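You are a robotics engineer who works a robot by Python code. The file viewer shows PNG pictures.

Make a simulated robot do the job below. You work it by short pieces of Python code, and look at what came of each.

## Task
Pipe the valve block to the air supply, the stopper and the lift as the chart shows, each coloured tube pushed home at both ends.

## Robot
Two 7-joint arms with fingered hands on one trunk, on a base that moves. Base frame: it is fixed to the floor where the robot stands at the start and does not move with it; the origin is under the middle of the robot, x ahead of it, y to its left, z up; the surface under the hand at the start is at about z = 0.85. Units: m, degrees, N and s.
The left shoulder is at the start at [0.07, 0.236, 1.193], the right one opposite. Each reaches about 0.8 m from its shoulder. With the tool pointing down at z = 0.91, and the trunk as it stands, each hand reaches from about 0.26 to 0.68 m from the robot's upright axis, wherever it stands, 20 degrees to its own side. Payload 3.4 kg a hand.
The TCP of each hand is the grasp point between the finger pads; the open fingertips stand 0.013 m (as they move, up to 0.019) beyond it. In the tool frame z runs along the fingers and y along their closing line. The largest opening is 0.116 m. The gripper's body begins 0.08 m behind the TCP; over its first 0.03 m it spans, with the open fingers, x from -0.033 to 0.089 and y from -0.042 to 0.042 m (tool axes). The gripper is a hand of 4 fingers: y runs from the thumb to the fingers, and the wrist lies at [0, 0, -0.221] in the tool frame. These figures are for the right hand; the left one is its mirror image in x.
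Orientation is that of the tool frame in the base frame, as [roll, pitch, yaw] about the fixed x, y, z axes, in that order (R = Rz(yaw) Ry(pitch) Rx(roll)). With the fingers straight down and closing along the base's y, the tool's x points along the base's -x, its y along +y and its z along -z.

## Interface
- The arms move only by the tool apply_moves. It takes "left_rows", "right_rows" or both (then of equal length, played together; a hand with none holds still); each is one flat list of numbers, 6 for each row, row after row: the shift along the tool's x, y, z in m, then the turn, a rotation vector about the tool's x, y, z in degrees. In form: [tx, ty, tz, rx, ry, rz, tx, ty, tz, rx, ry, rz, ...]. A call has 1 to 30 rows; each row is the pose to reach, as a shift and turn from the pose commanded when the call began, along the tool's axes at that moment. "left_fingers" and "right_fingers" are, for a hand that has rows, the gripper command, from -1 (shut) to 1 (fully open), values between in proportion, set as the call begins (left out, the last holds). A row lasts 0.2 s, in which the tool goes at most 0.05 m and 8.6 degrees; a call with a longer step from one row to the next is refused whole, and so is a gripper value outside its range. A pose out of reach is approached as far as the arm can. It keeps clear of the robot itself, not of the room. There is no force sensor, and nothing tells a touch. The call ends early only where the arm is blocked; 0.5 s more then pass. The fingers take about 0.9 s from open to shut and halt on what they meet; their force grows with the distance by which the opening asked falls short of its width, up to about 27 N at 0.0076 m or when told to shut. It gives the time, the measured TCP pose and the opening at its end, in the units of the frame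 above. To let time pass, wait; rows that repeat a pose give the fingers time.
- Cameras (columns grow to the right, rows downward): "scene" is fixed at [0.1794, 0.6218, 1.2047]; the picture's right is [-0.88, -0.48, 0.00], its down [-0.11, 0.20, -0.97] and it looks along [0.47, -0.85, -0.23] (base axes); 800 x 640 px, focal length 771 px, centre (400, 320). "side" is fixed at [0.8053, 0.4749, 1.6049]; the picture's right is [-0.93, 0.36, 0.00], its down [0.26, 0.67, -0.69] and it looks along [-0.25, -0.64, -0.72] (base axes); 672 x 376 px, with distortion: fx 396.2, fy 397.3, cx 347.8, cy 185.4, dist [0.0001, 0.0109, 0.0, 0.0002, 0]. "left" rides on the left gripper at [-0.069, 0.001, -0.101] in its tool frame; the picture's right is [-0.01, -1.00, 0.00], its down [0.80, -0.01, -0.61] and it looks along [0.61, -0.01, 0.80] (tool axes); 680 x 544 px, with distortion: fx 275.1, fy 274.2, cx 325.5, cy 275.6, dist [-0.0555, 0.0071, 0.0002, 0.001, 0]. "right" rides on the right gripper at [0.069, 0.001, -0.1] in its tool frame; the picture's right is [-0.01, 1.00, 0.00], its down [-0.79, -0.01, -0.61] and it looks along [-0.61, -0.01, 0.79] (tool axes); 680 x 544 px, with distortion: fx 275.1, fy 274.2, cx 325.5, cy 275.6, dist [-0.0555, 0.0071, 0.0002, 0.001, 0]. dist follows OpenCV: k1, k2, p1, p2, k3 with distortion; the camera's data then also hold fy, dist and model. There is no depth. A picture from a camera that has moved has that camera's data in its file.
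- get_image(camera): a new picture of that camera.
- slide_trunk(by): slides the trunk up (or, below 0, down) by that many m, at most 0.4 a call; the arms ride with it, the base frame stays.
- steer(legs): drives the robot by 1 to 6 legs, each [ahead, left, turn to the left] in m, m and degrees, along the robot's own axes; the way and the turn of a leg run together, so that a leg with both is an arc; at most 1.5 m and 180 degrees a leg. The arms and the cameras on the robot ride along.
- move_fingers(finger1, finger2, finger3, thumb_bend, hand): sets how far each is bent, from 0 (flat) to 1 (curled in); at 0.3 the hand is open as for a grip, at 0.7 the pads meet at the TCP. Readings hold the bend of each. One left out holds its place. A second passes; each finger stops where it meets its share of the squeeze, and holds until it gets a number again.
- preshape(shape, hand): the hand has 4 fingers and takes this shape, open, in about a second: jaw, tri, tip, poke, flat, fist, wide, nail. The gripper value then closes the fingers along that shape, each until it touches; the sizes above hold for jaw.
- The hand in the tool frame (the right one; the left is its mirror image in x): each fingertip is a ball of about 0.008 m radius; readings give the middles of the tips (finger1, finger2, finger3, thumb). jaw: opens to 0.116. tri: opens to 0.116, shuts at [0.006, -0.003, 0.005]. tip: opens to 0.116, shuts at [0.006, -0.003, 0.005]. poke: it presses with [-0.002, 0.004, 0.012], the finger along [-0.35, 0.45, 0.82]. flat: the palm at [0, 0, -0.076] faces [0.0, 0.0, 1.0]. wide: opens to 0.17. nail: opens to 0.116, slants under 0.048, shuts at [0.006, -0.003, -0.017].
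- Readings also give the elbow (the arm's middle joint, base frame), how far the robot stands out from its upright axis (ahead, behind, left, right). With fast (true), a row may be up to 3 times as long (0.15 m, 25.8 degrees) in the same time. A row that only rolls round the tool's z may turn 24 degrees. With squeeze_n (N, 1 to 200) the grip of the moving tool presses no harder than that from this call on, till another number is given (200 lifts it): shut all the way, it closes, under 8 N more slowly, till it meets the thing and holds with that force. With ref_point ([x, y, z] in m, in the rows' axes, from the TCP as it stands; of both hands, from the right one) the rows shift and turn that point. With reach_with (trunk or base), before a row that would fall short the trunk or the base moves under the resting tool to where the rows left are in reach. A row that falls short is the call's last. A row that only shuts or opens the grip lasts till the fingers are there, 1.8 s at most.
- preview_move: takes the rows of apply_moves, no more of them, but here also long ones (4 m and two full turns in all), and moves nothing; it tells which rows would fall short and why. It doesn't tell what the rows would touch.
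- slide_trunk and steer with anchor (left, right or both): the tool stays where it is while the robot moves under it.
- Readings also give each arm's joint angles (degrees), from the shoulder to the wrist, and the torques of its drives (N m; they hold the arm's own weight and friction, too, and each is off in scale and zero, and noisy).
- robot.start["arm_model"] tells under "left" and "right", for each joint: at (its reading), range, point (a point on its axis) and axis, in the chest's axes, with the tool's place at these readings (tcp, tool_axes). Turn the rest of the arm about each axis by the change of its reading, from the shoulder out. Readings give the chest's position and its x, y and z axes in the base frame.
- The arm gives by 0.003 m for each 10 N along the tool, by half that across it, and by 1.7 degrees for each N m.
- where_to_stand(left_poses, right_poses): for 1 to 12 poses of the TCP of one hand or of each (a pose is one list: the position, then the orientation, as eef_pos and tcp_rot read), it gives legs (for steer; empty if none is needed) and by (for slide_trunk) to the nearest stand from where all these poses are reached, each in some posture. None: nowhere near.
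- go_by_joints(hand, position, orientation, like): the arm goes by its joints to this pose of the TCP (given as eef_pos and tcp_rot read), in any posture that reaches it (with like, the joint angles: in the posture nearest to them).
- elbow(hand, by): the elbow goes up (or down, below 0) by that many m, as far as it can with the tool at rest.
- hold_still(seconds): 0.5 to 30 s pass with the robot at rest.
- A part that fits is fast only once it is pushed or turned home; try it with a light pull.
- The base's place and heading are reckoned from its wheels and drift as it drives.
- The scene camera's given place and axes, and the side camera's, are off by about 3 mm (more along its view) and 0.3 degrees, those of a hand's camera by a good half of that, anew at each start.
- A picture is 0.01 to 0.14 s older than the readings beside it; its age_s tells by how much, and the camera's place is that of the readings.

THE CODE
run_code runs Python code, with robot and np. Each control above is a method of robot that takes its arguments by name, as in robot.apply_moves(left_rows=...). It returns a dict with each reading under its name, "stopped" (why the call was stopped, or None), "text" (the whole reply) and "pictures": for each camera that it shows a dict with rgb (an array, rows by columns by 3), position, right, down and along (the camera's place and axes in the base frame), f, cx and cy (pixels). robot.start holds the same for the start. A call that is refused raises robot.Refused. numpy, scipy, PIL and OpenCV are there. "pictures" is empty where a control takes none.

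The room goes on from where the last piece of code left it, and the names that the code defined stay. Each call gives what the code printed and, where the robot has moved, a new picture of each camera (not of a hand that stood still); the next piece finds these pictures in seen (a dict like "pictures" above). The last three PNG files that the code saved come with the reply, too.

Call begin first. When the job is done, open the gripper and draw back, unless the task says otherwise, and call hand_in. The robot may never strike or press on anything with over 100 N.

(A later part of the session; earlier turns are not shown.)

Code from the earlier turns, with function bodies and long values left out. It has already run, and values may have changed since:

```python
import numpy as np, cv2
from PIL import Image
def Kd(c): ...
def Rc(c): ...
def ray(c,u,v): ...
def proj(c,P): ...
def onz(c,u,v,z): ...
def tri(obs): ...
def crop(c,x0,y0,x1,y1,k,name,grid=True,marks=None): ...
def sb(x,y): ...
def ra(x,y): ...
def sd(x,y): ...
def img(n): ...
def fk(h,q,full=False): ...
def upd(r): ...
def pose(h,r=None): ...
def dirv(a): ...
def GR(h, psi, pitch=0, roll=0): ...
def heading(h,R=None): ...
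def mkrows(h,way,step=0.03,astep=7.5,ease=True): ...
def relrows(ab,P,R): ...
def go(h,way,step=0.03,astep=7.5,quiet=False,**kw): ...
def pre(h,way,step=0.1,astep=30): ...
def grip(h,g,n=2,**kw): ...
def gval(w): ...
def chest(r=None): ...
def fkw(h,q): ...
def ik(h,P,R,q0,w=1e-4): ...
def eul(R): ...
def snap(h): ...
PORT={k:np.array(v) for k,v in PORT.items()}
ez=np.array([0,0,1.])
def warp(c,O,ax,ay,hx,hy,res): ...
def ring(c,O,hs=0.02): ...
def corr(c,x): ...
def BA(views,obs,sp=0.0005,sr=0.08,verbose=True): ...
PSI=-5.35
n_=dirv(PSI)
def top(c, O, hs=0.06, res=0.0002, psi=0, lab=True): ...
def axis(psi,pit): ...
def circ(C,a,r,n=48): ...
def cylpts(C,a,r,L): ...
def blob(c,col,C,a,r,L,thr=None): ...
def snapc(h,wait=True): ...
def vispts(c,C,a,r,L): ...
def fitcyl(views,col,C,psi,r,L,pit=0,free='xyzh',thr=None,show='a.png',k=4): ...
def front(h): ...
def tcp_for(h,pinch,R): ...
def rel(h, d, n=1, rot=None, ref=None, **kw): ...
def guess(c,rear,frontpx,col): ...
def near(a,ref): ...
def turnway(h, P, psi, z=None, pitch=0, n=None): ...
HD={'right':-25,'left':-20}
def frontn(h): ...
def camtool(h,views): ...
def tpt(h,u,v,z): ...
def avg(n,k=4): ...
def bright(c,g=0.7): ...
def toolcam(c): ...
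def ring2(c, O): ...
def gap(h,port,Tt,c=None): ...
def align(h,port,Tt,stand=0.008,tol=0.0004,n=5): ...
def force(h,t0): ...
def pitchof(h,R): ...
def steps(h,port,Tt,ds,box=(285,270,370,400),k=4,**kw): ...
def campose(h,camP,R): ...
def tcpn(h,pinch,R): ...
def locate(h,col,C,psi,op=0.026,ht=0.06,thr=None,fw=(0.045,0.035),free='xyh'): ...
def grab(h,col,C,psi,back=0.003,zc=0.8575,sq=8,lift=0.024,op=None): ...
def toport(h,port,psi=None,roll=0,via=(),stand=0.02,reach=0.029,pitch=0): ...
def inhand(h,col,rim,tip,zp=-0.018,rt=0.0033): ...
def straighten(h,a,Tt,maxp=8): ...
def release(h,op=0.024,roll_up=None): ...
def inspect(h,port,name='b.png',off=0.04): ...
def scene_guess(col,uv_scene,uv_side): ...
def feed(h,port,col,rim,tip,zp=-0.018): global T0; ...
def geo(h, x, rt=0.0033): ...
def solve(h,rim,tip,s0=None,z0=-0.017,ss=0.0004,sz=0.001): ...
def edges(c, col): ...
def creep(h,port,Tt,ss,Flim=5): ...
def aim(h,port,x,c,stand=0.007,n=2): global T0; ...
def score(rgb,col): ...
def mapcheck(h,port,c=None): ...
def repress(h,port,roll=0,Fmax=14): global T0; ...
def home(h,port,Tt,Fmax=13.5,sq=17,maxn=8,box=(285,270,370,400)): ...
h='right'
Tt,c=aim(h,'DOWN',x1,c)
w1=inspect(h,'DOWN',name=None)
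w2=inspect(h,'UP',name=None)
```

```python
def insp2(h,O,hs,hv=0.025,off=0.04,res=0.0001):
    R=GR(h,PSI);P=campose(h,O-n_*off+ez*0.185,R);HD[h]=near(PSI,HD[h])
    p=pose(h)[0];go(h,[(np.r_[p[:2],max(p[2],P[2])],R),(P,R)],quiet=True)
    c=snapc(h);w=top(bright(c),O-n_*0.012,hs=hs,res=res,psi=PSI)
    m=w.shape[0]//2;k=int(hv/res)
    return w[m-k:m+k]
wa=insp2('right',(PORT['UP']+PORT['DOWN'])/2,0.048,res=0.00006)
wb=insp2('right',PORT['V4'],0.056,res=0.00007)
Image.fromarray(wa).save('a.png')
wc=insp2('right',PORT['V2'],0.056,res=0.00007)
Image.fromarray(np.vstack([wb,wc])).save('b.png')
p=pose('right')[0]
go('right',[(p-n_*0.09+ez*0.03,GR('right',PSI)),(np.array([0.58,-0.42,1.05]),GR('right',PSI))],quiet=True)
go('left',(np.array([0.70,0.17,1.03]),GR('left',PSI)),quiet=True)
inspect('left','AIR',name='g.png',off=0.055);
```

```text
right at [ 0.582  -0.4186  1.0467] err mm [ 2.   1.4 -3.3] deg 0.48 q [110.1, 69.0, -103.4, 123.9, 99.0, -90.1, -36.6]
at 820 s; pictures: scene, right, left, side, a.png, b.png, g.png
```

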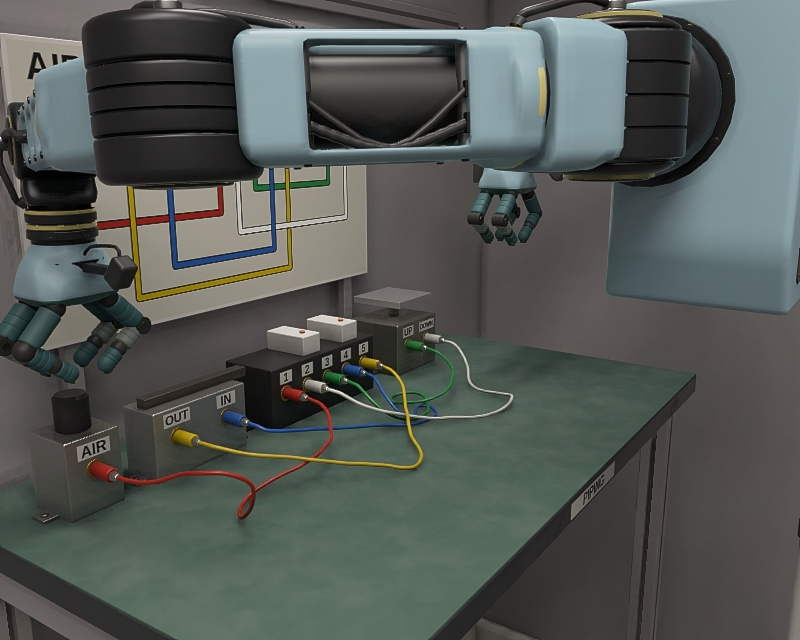

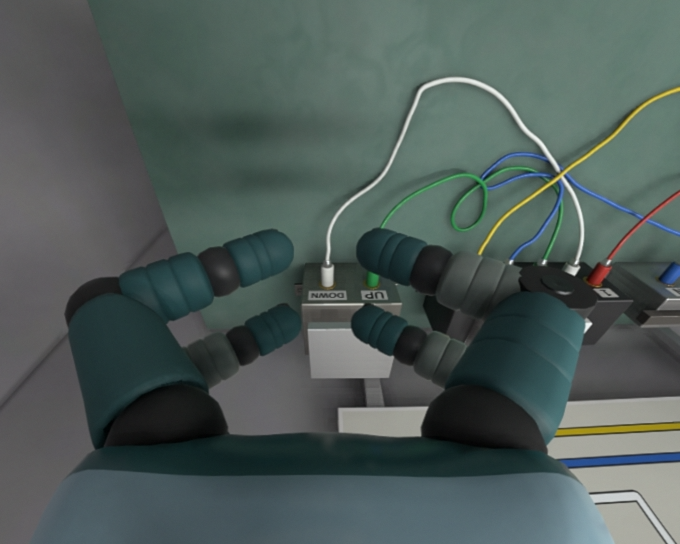

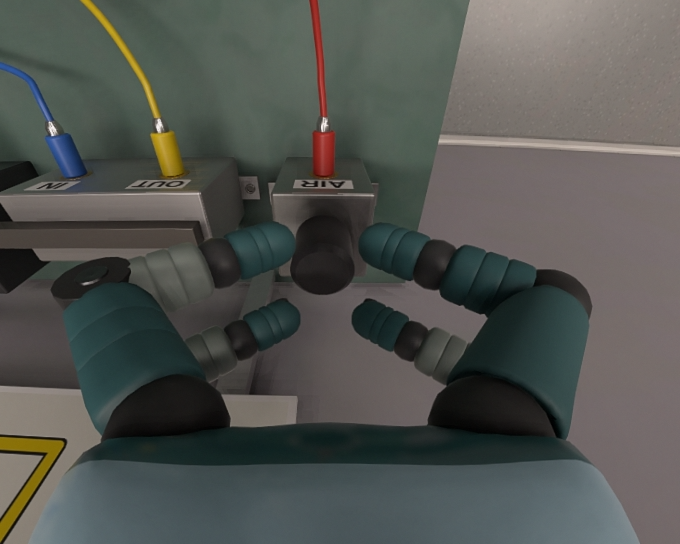

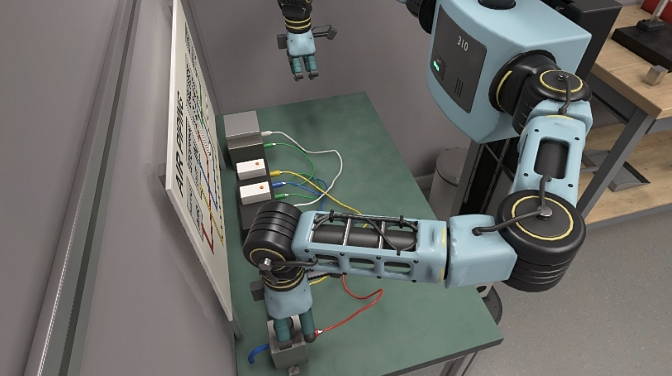

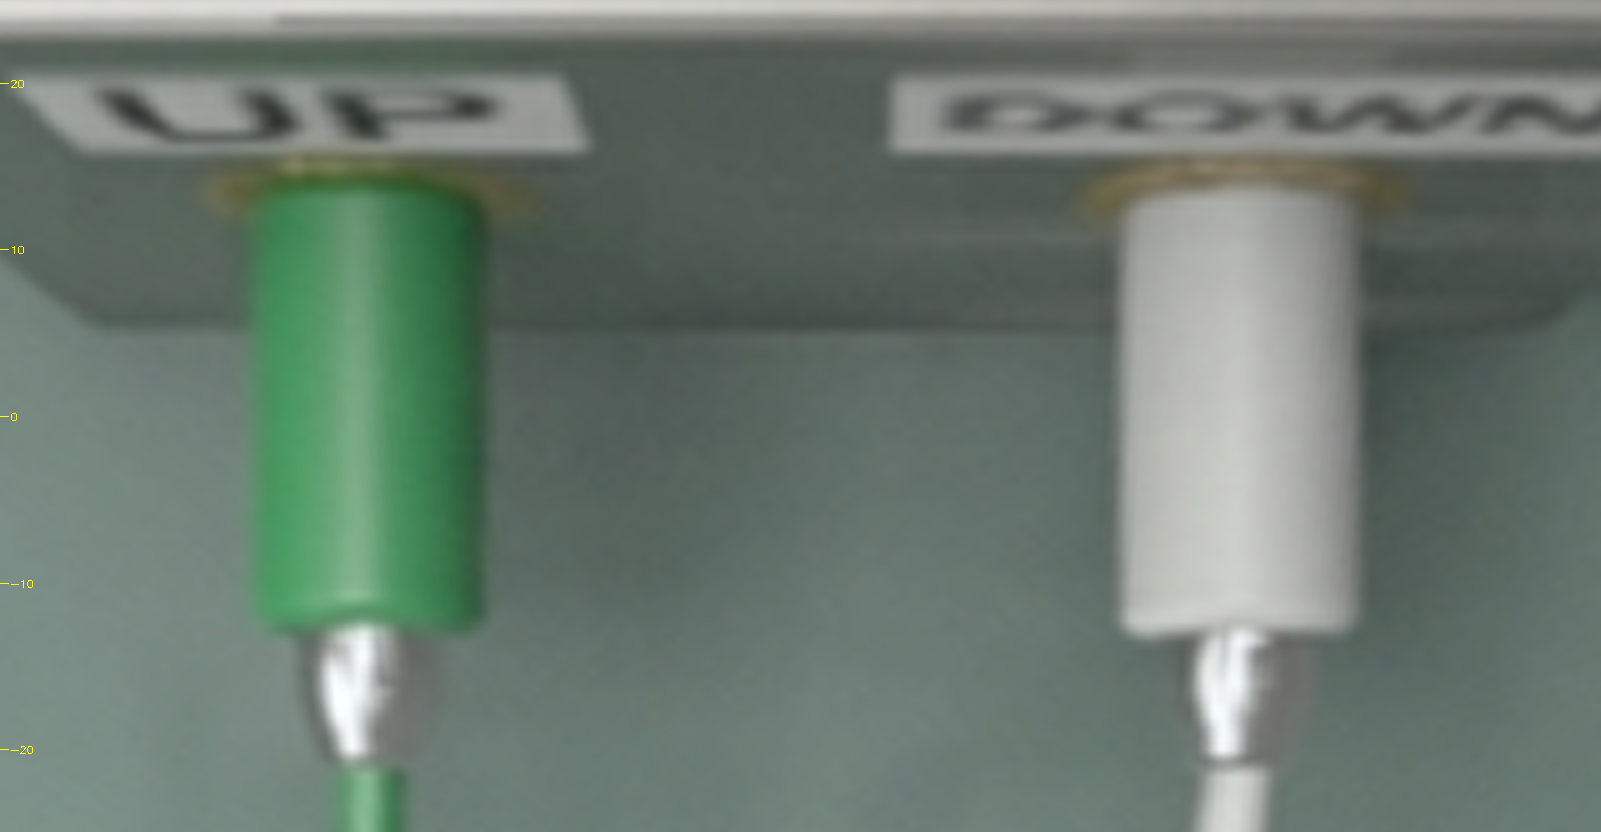

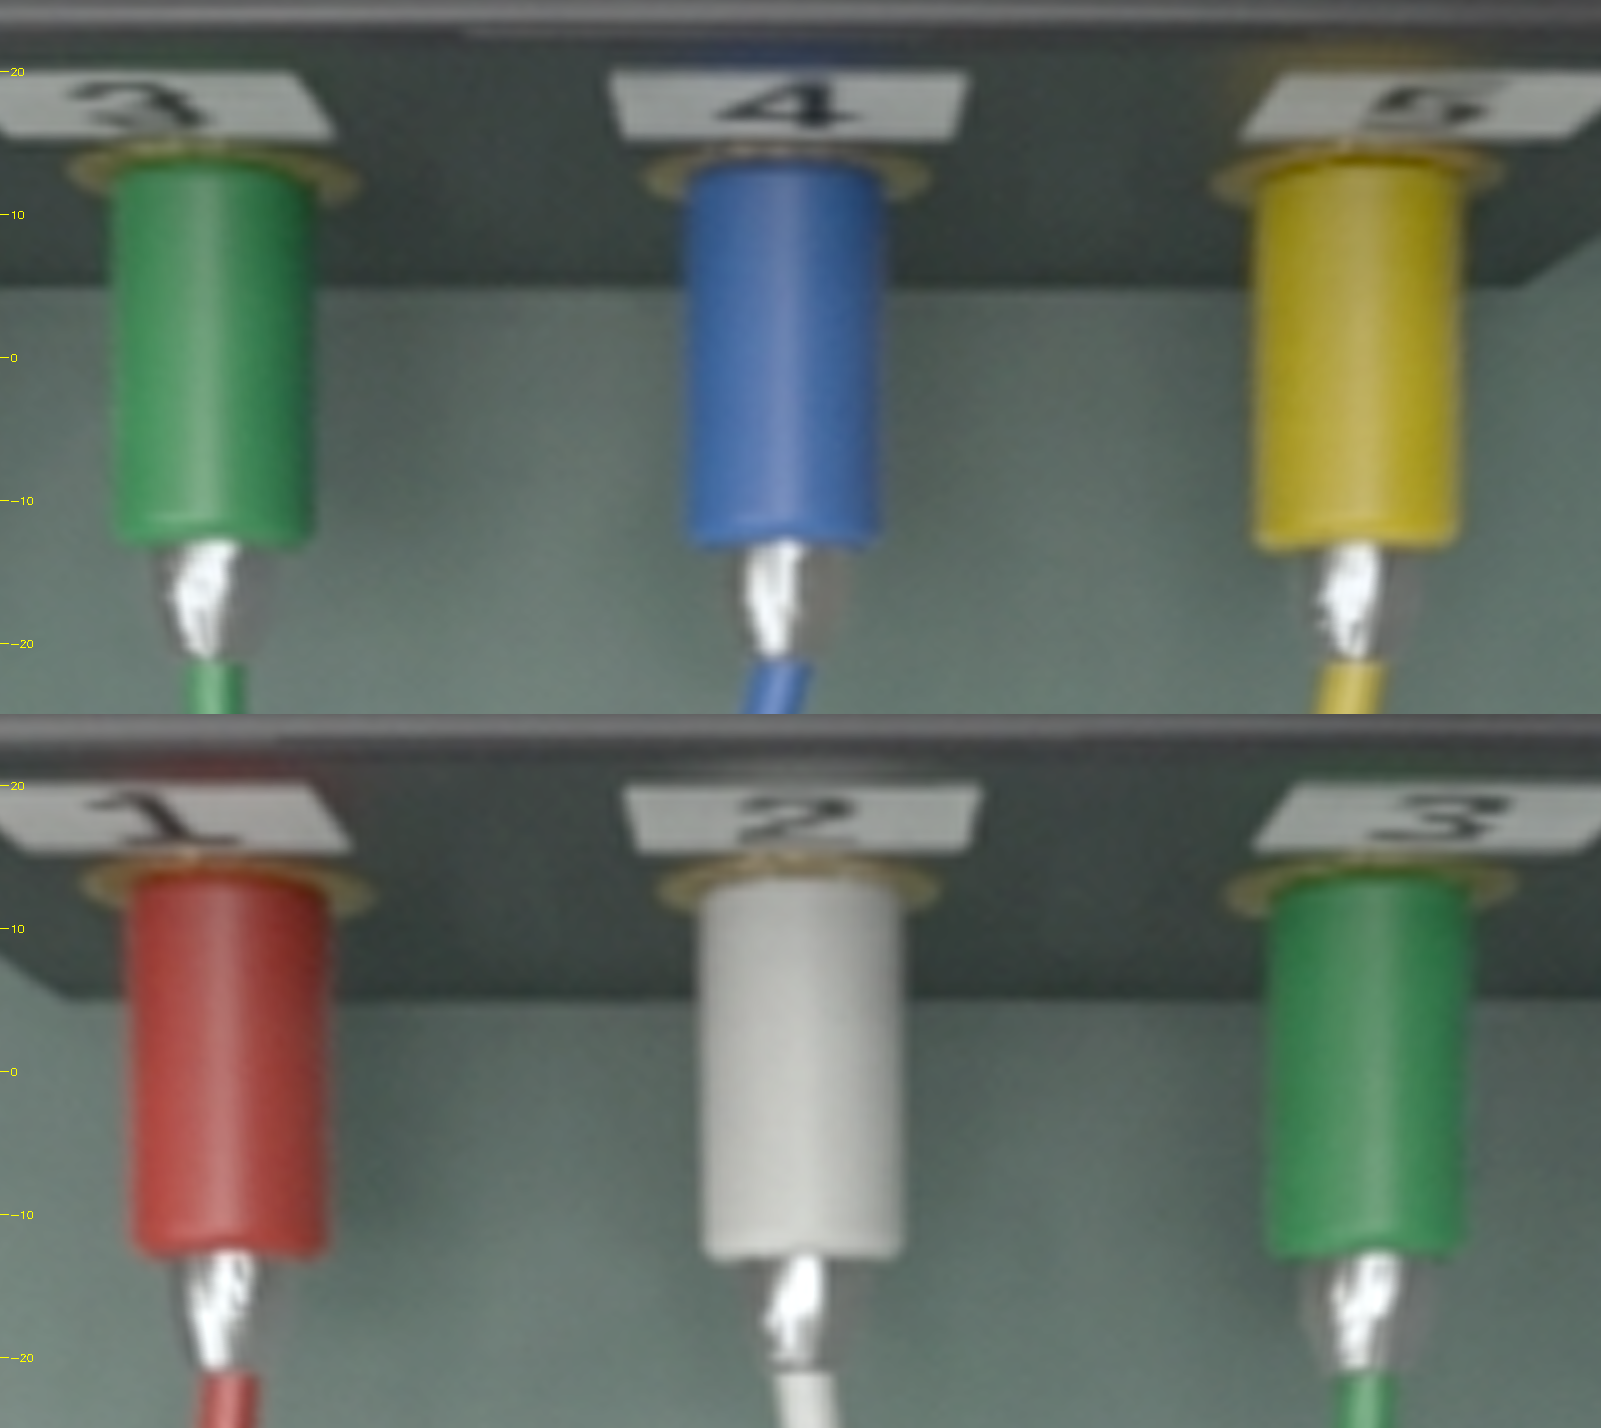

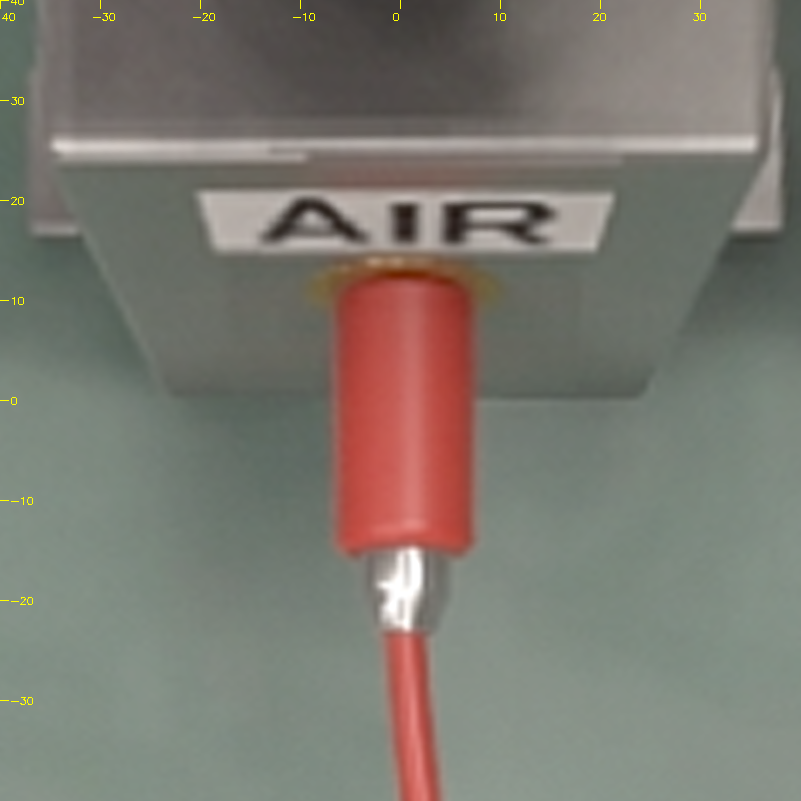

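```python
p=pose('left')[0]
go('left',[(p+ez*0.03-n_*0.03,GR('left',PSI)),(np.array([0.60,0.22,1.07]),GR('left',PSI))],quiet=True)
grip('left',1,n=3,squeeze_n=200);grip('right',1,n=3,squeeze_n=200)
r=upd(robot.hold_still(seconds=5))
print(pose('left')[0],pose('right')[0],{k:v for k,v in r.items() if 'open' in k or 'grip' in k})
s0=robot.start['pictures']['scene']
Image.fromarray(s0['rgb'][20:360,0:400]).resize((1400,1190),Image.LANCZOS).save('a.png')
s=img('scene')
Image.fromarray(bright(s)['rgb'][280:540,20:540]).resize((1560,780),Image.LANCZOS).save('b.png')
```

```text
[0.6015 0.223  1.072 ] [ 0.5818 -0.4208  1.0485] {'left_gripper_width': 0.1146, 'right_gripper_width': 0.1158}
at 831 s; pictures: scene, right, left, side, a.png, b.png
```

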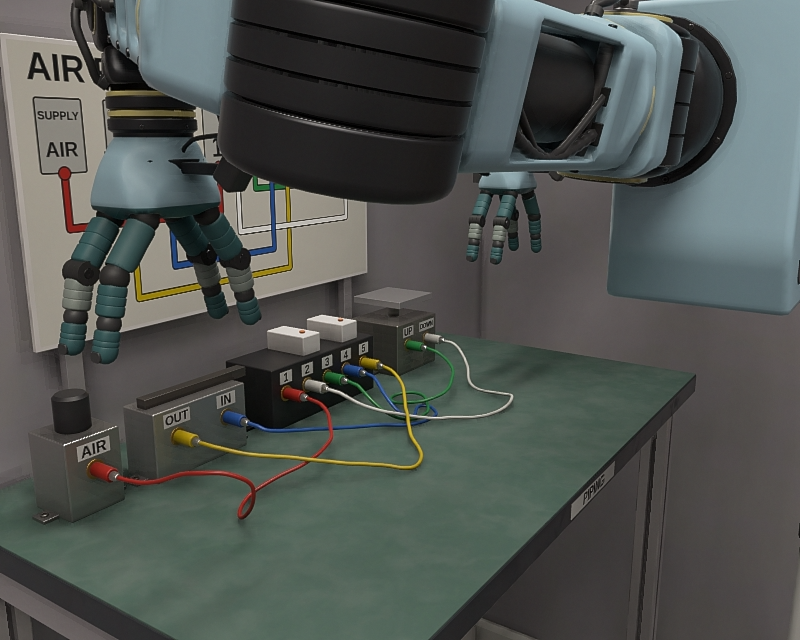

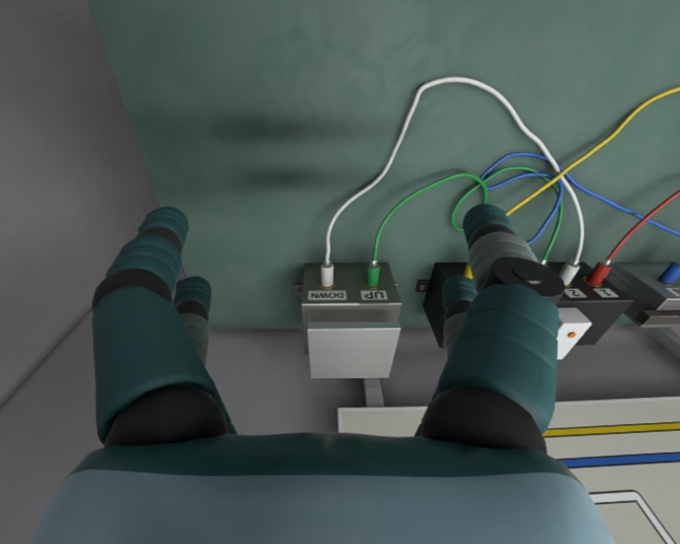

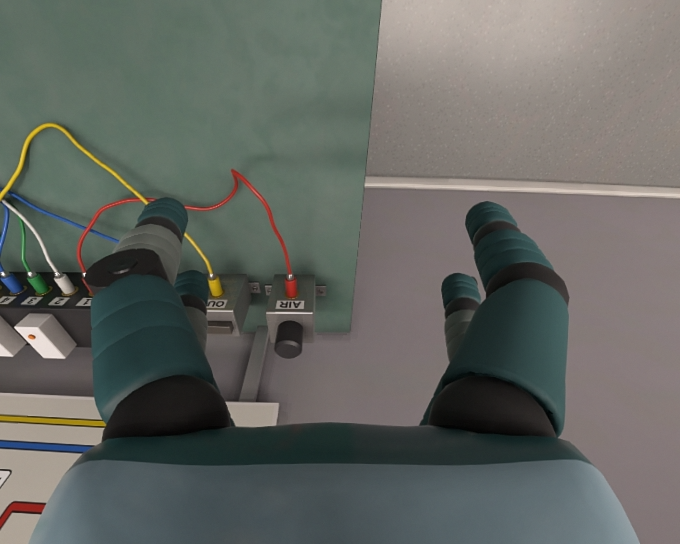

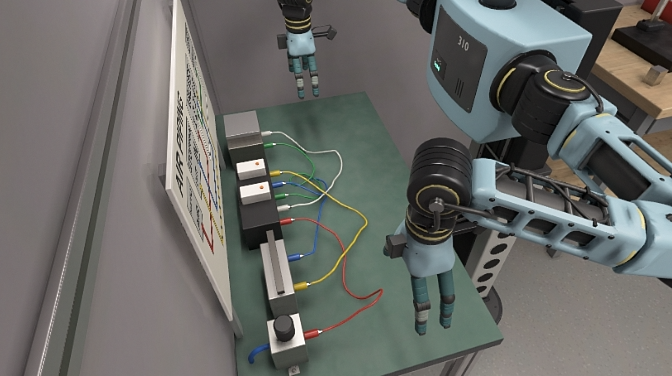

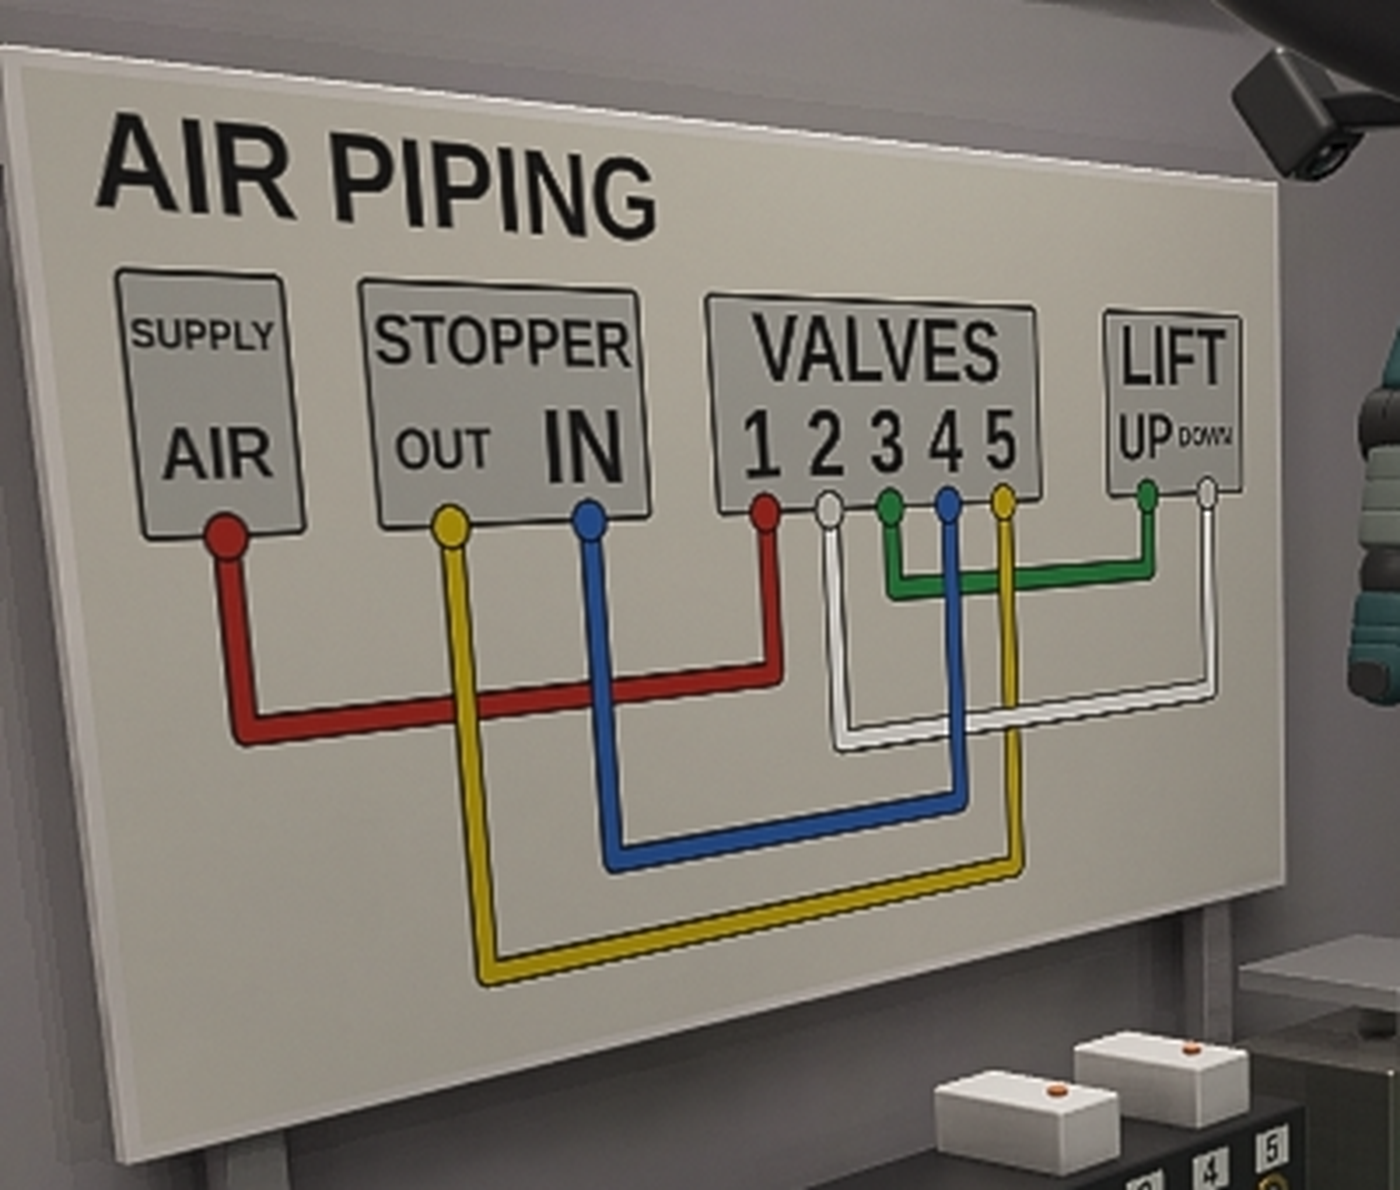

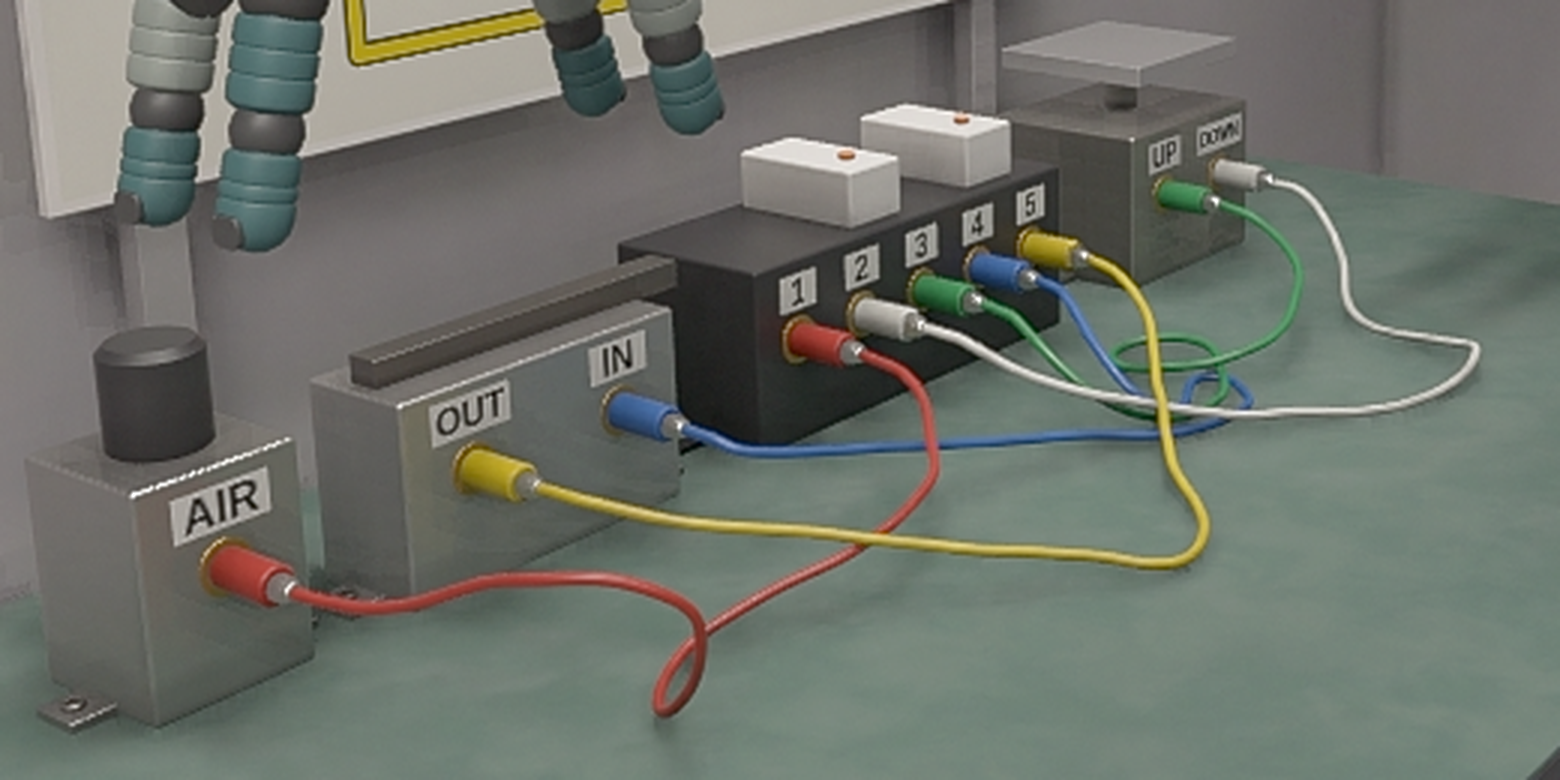

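Request:
hand_in()

```text
Handed in.
```

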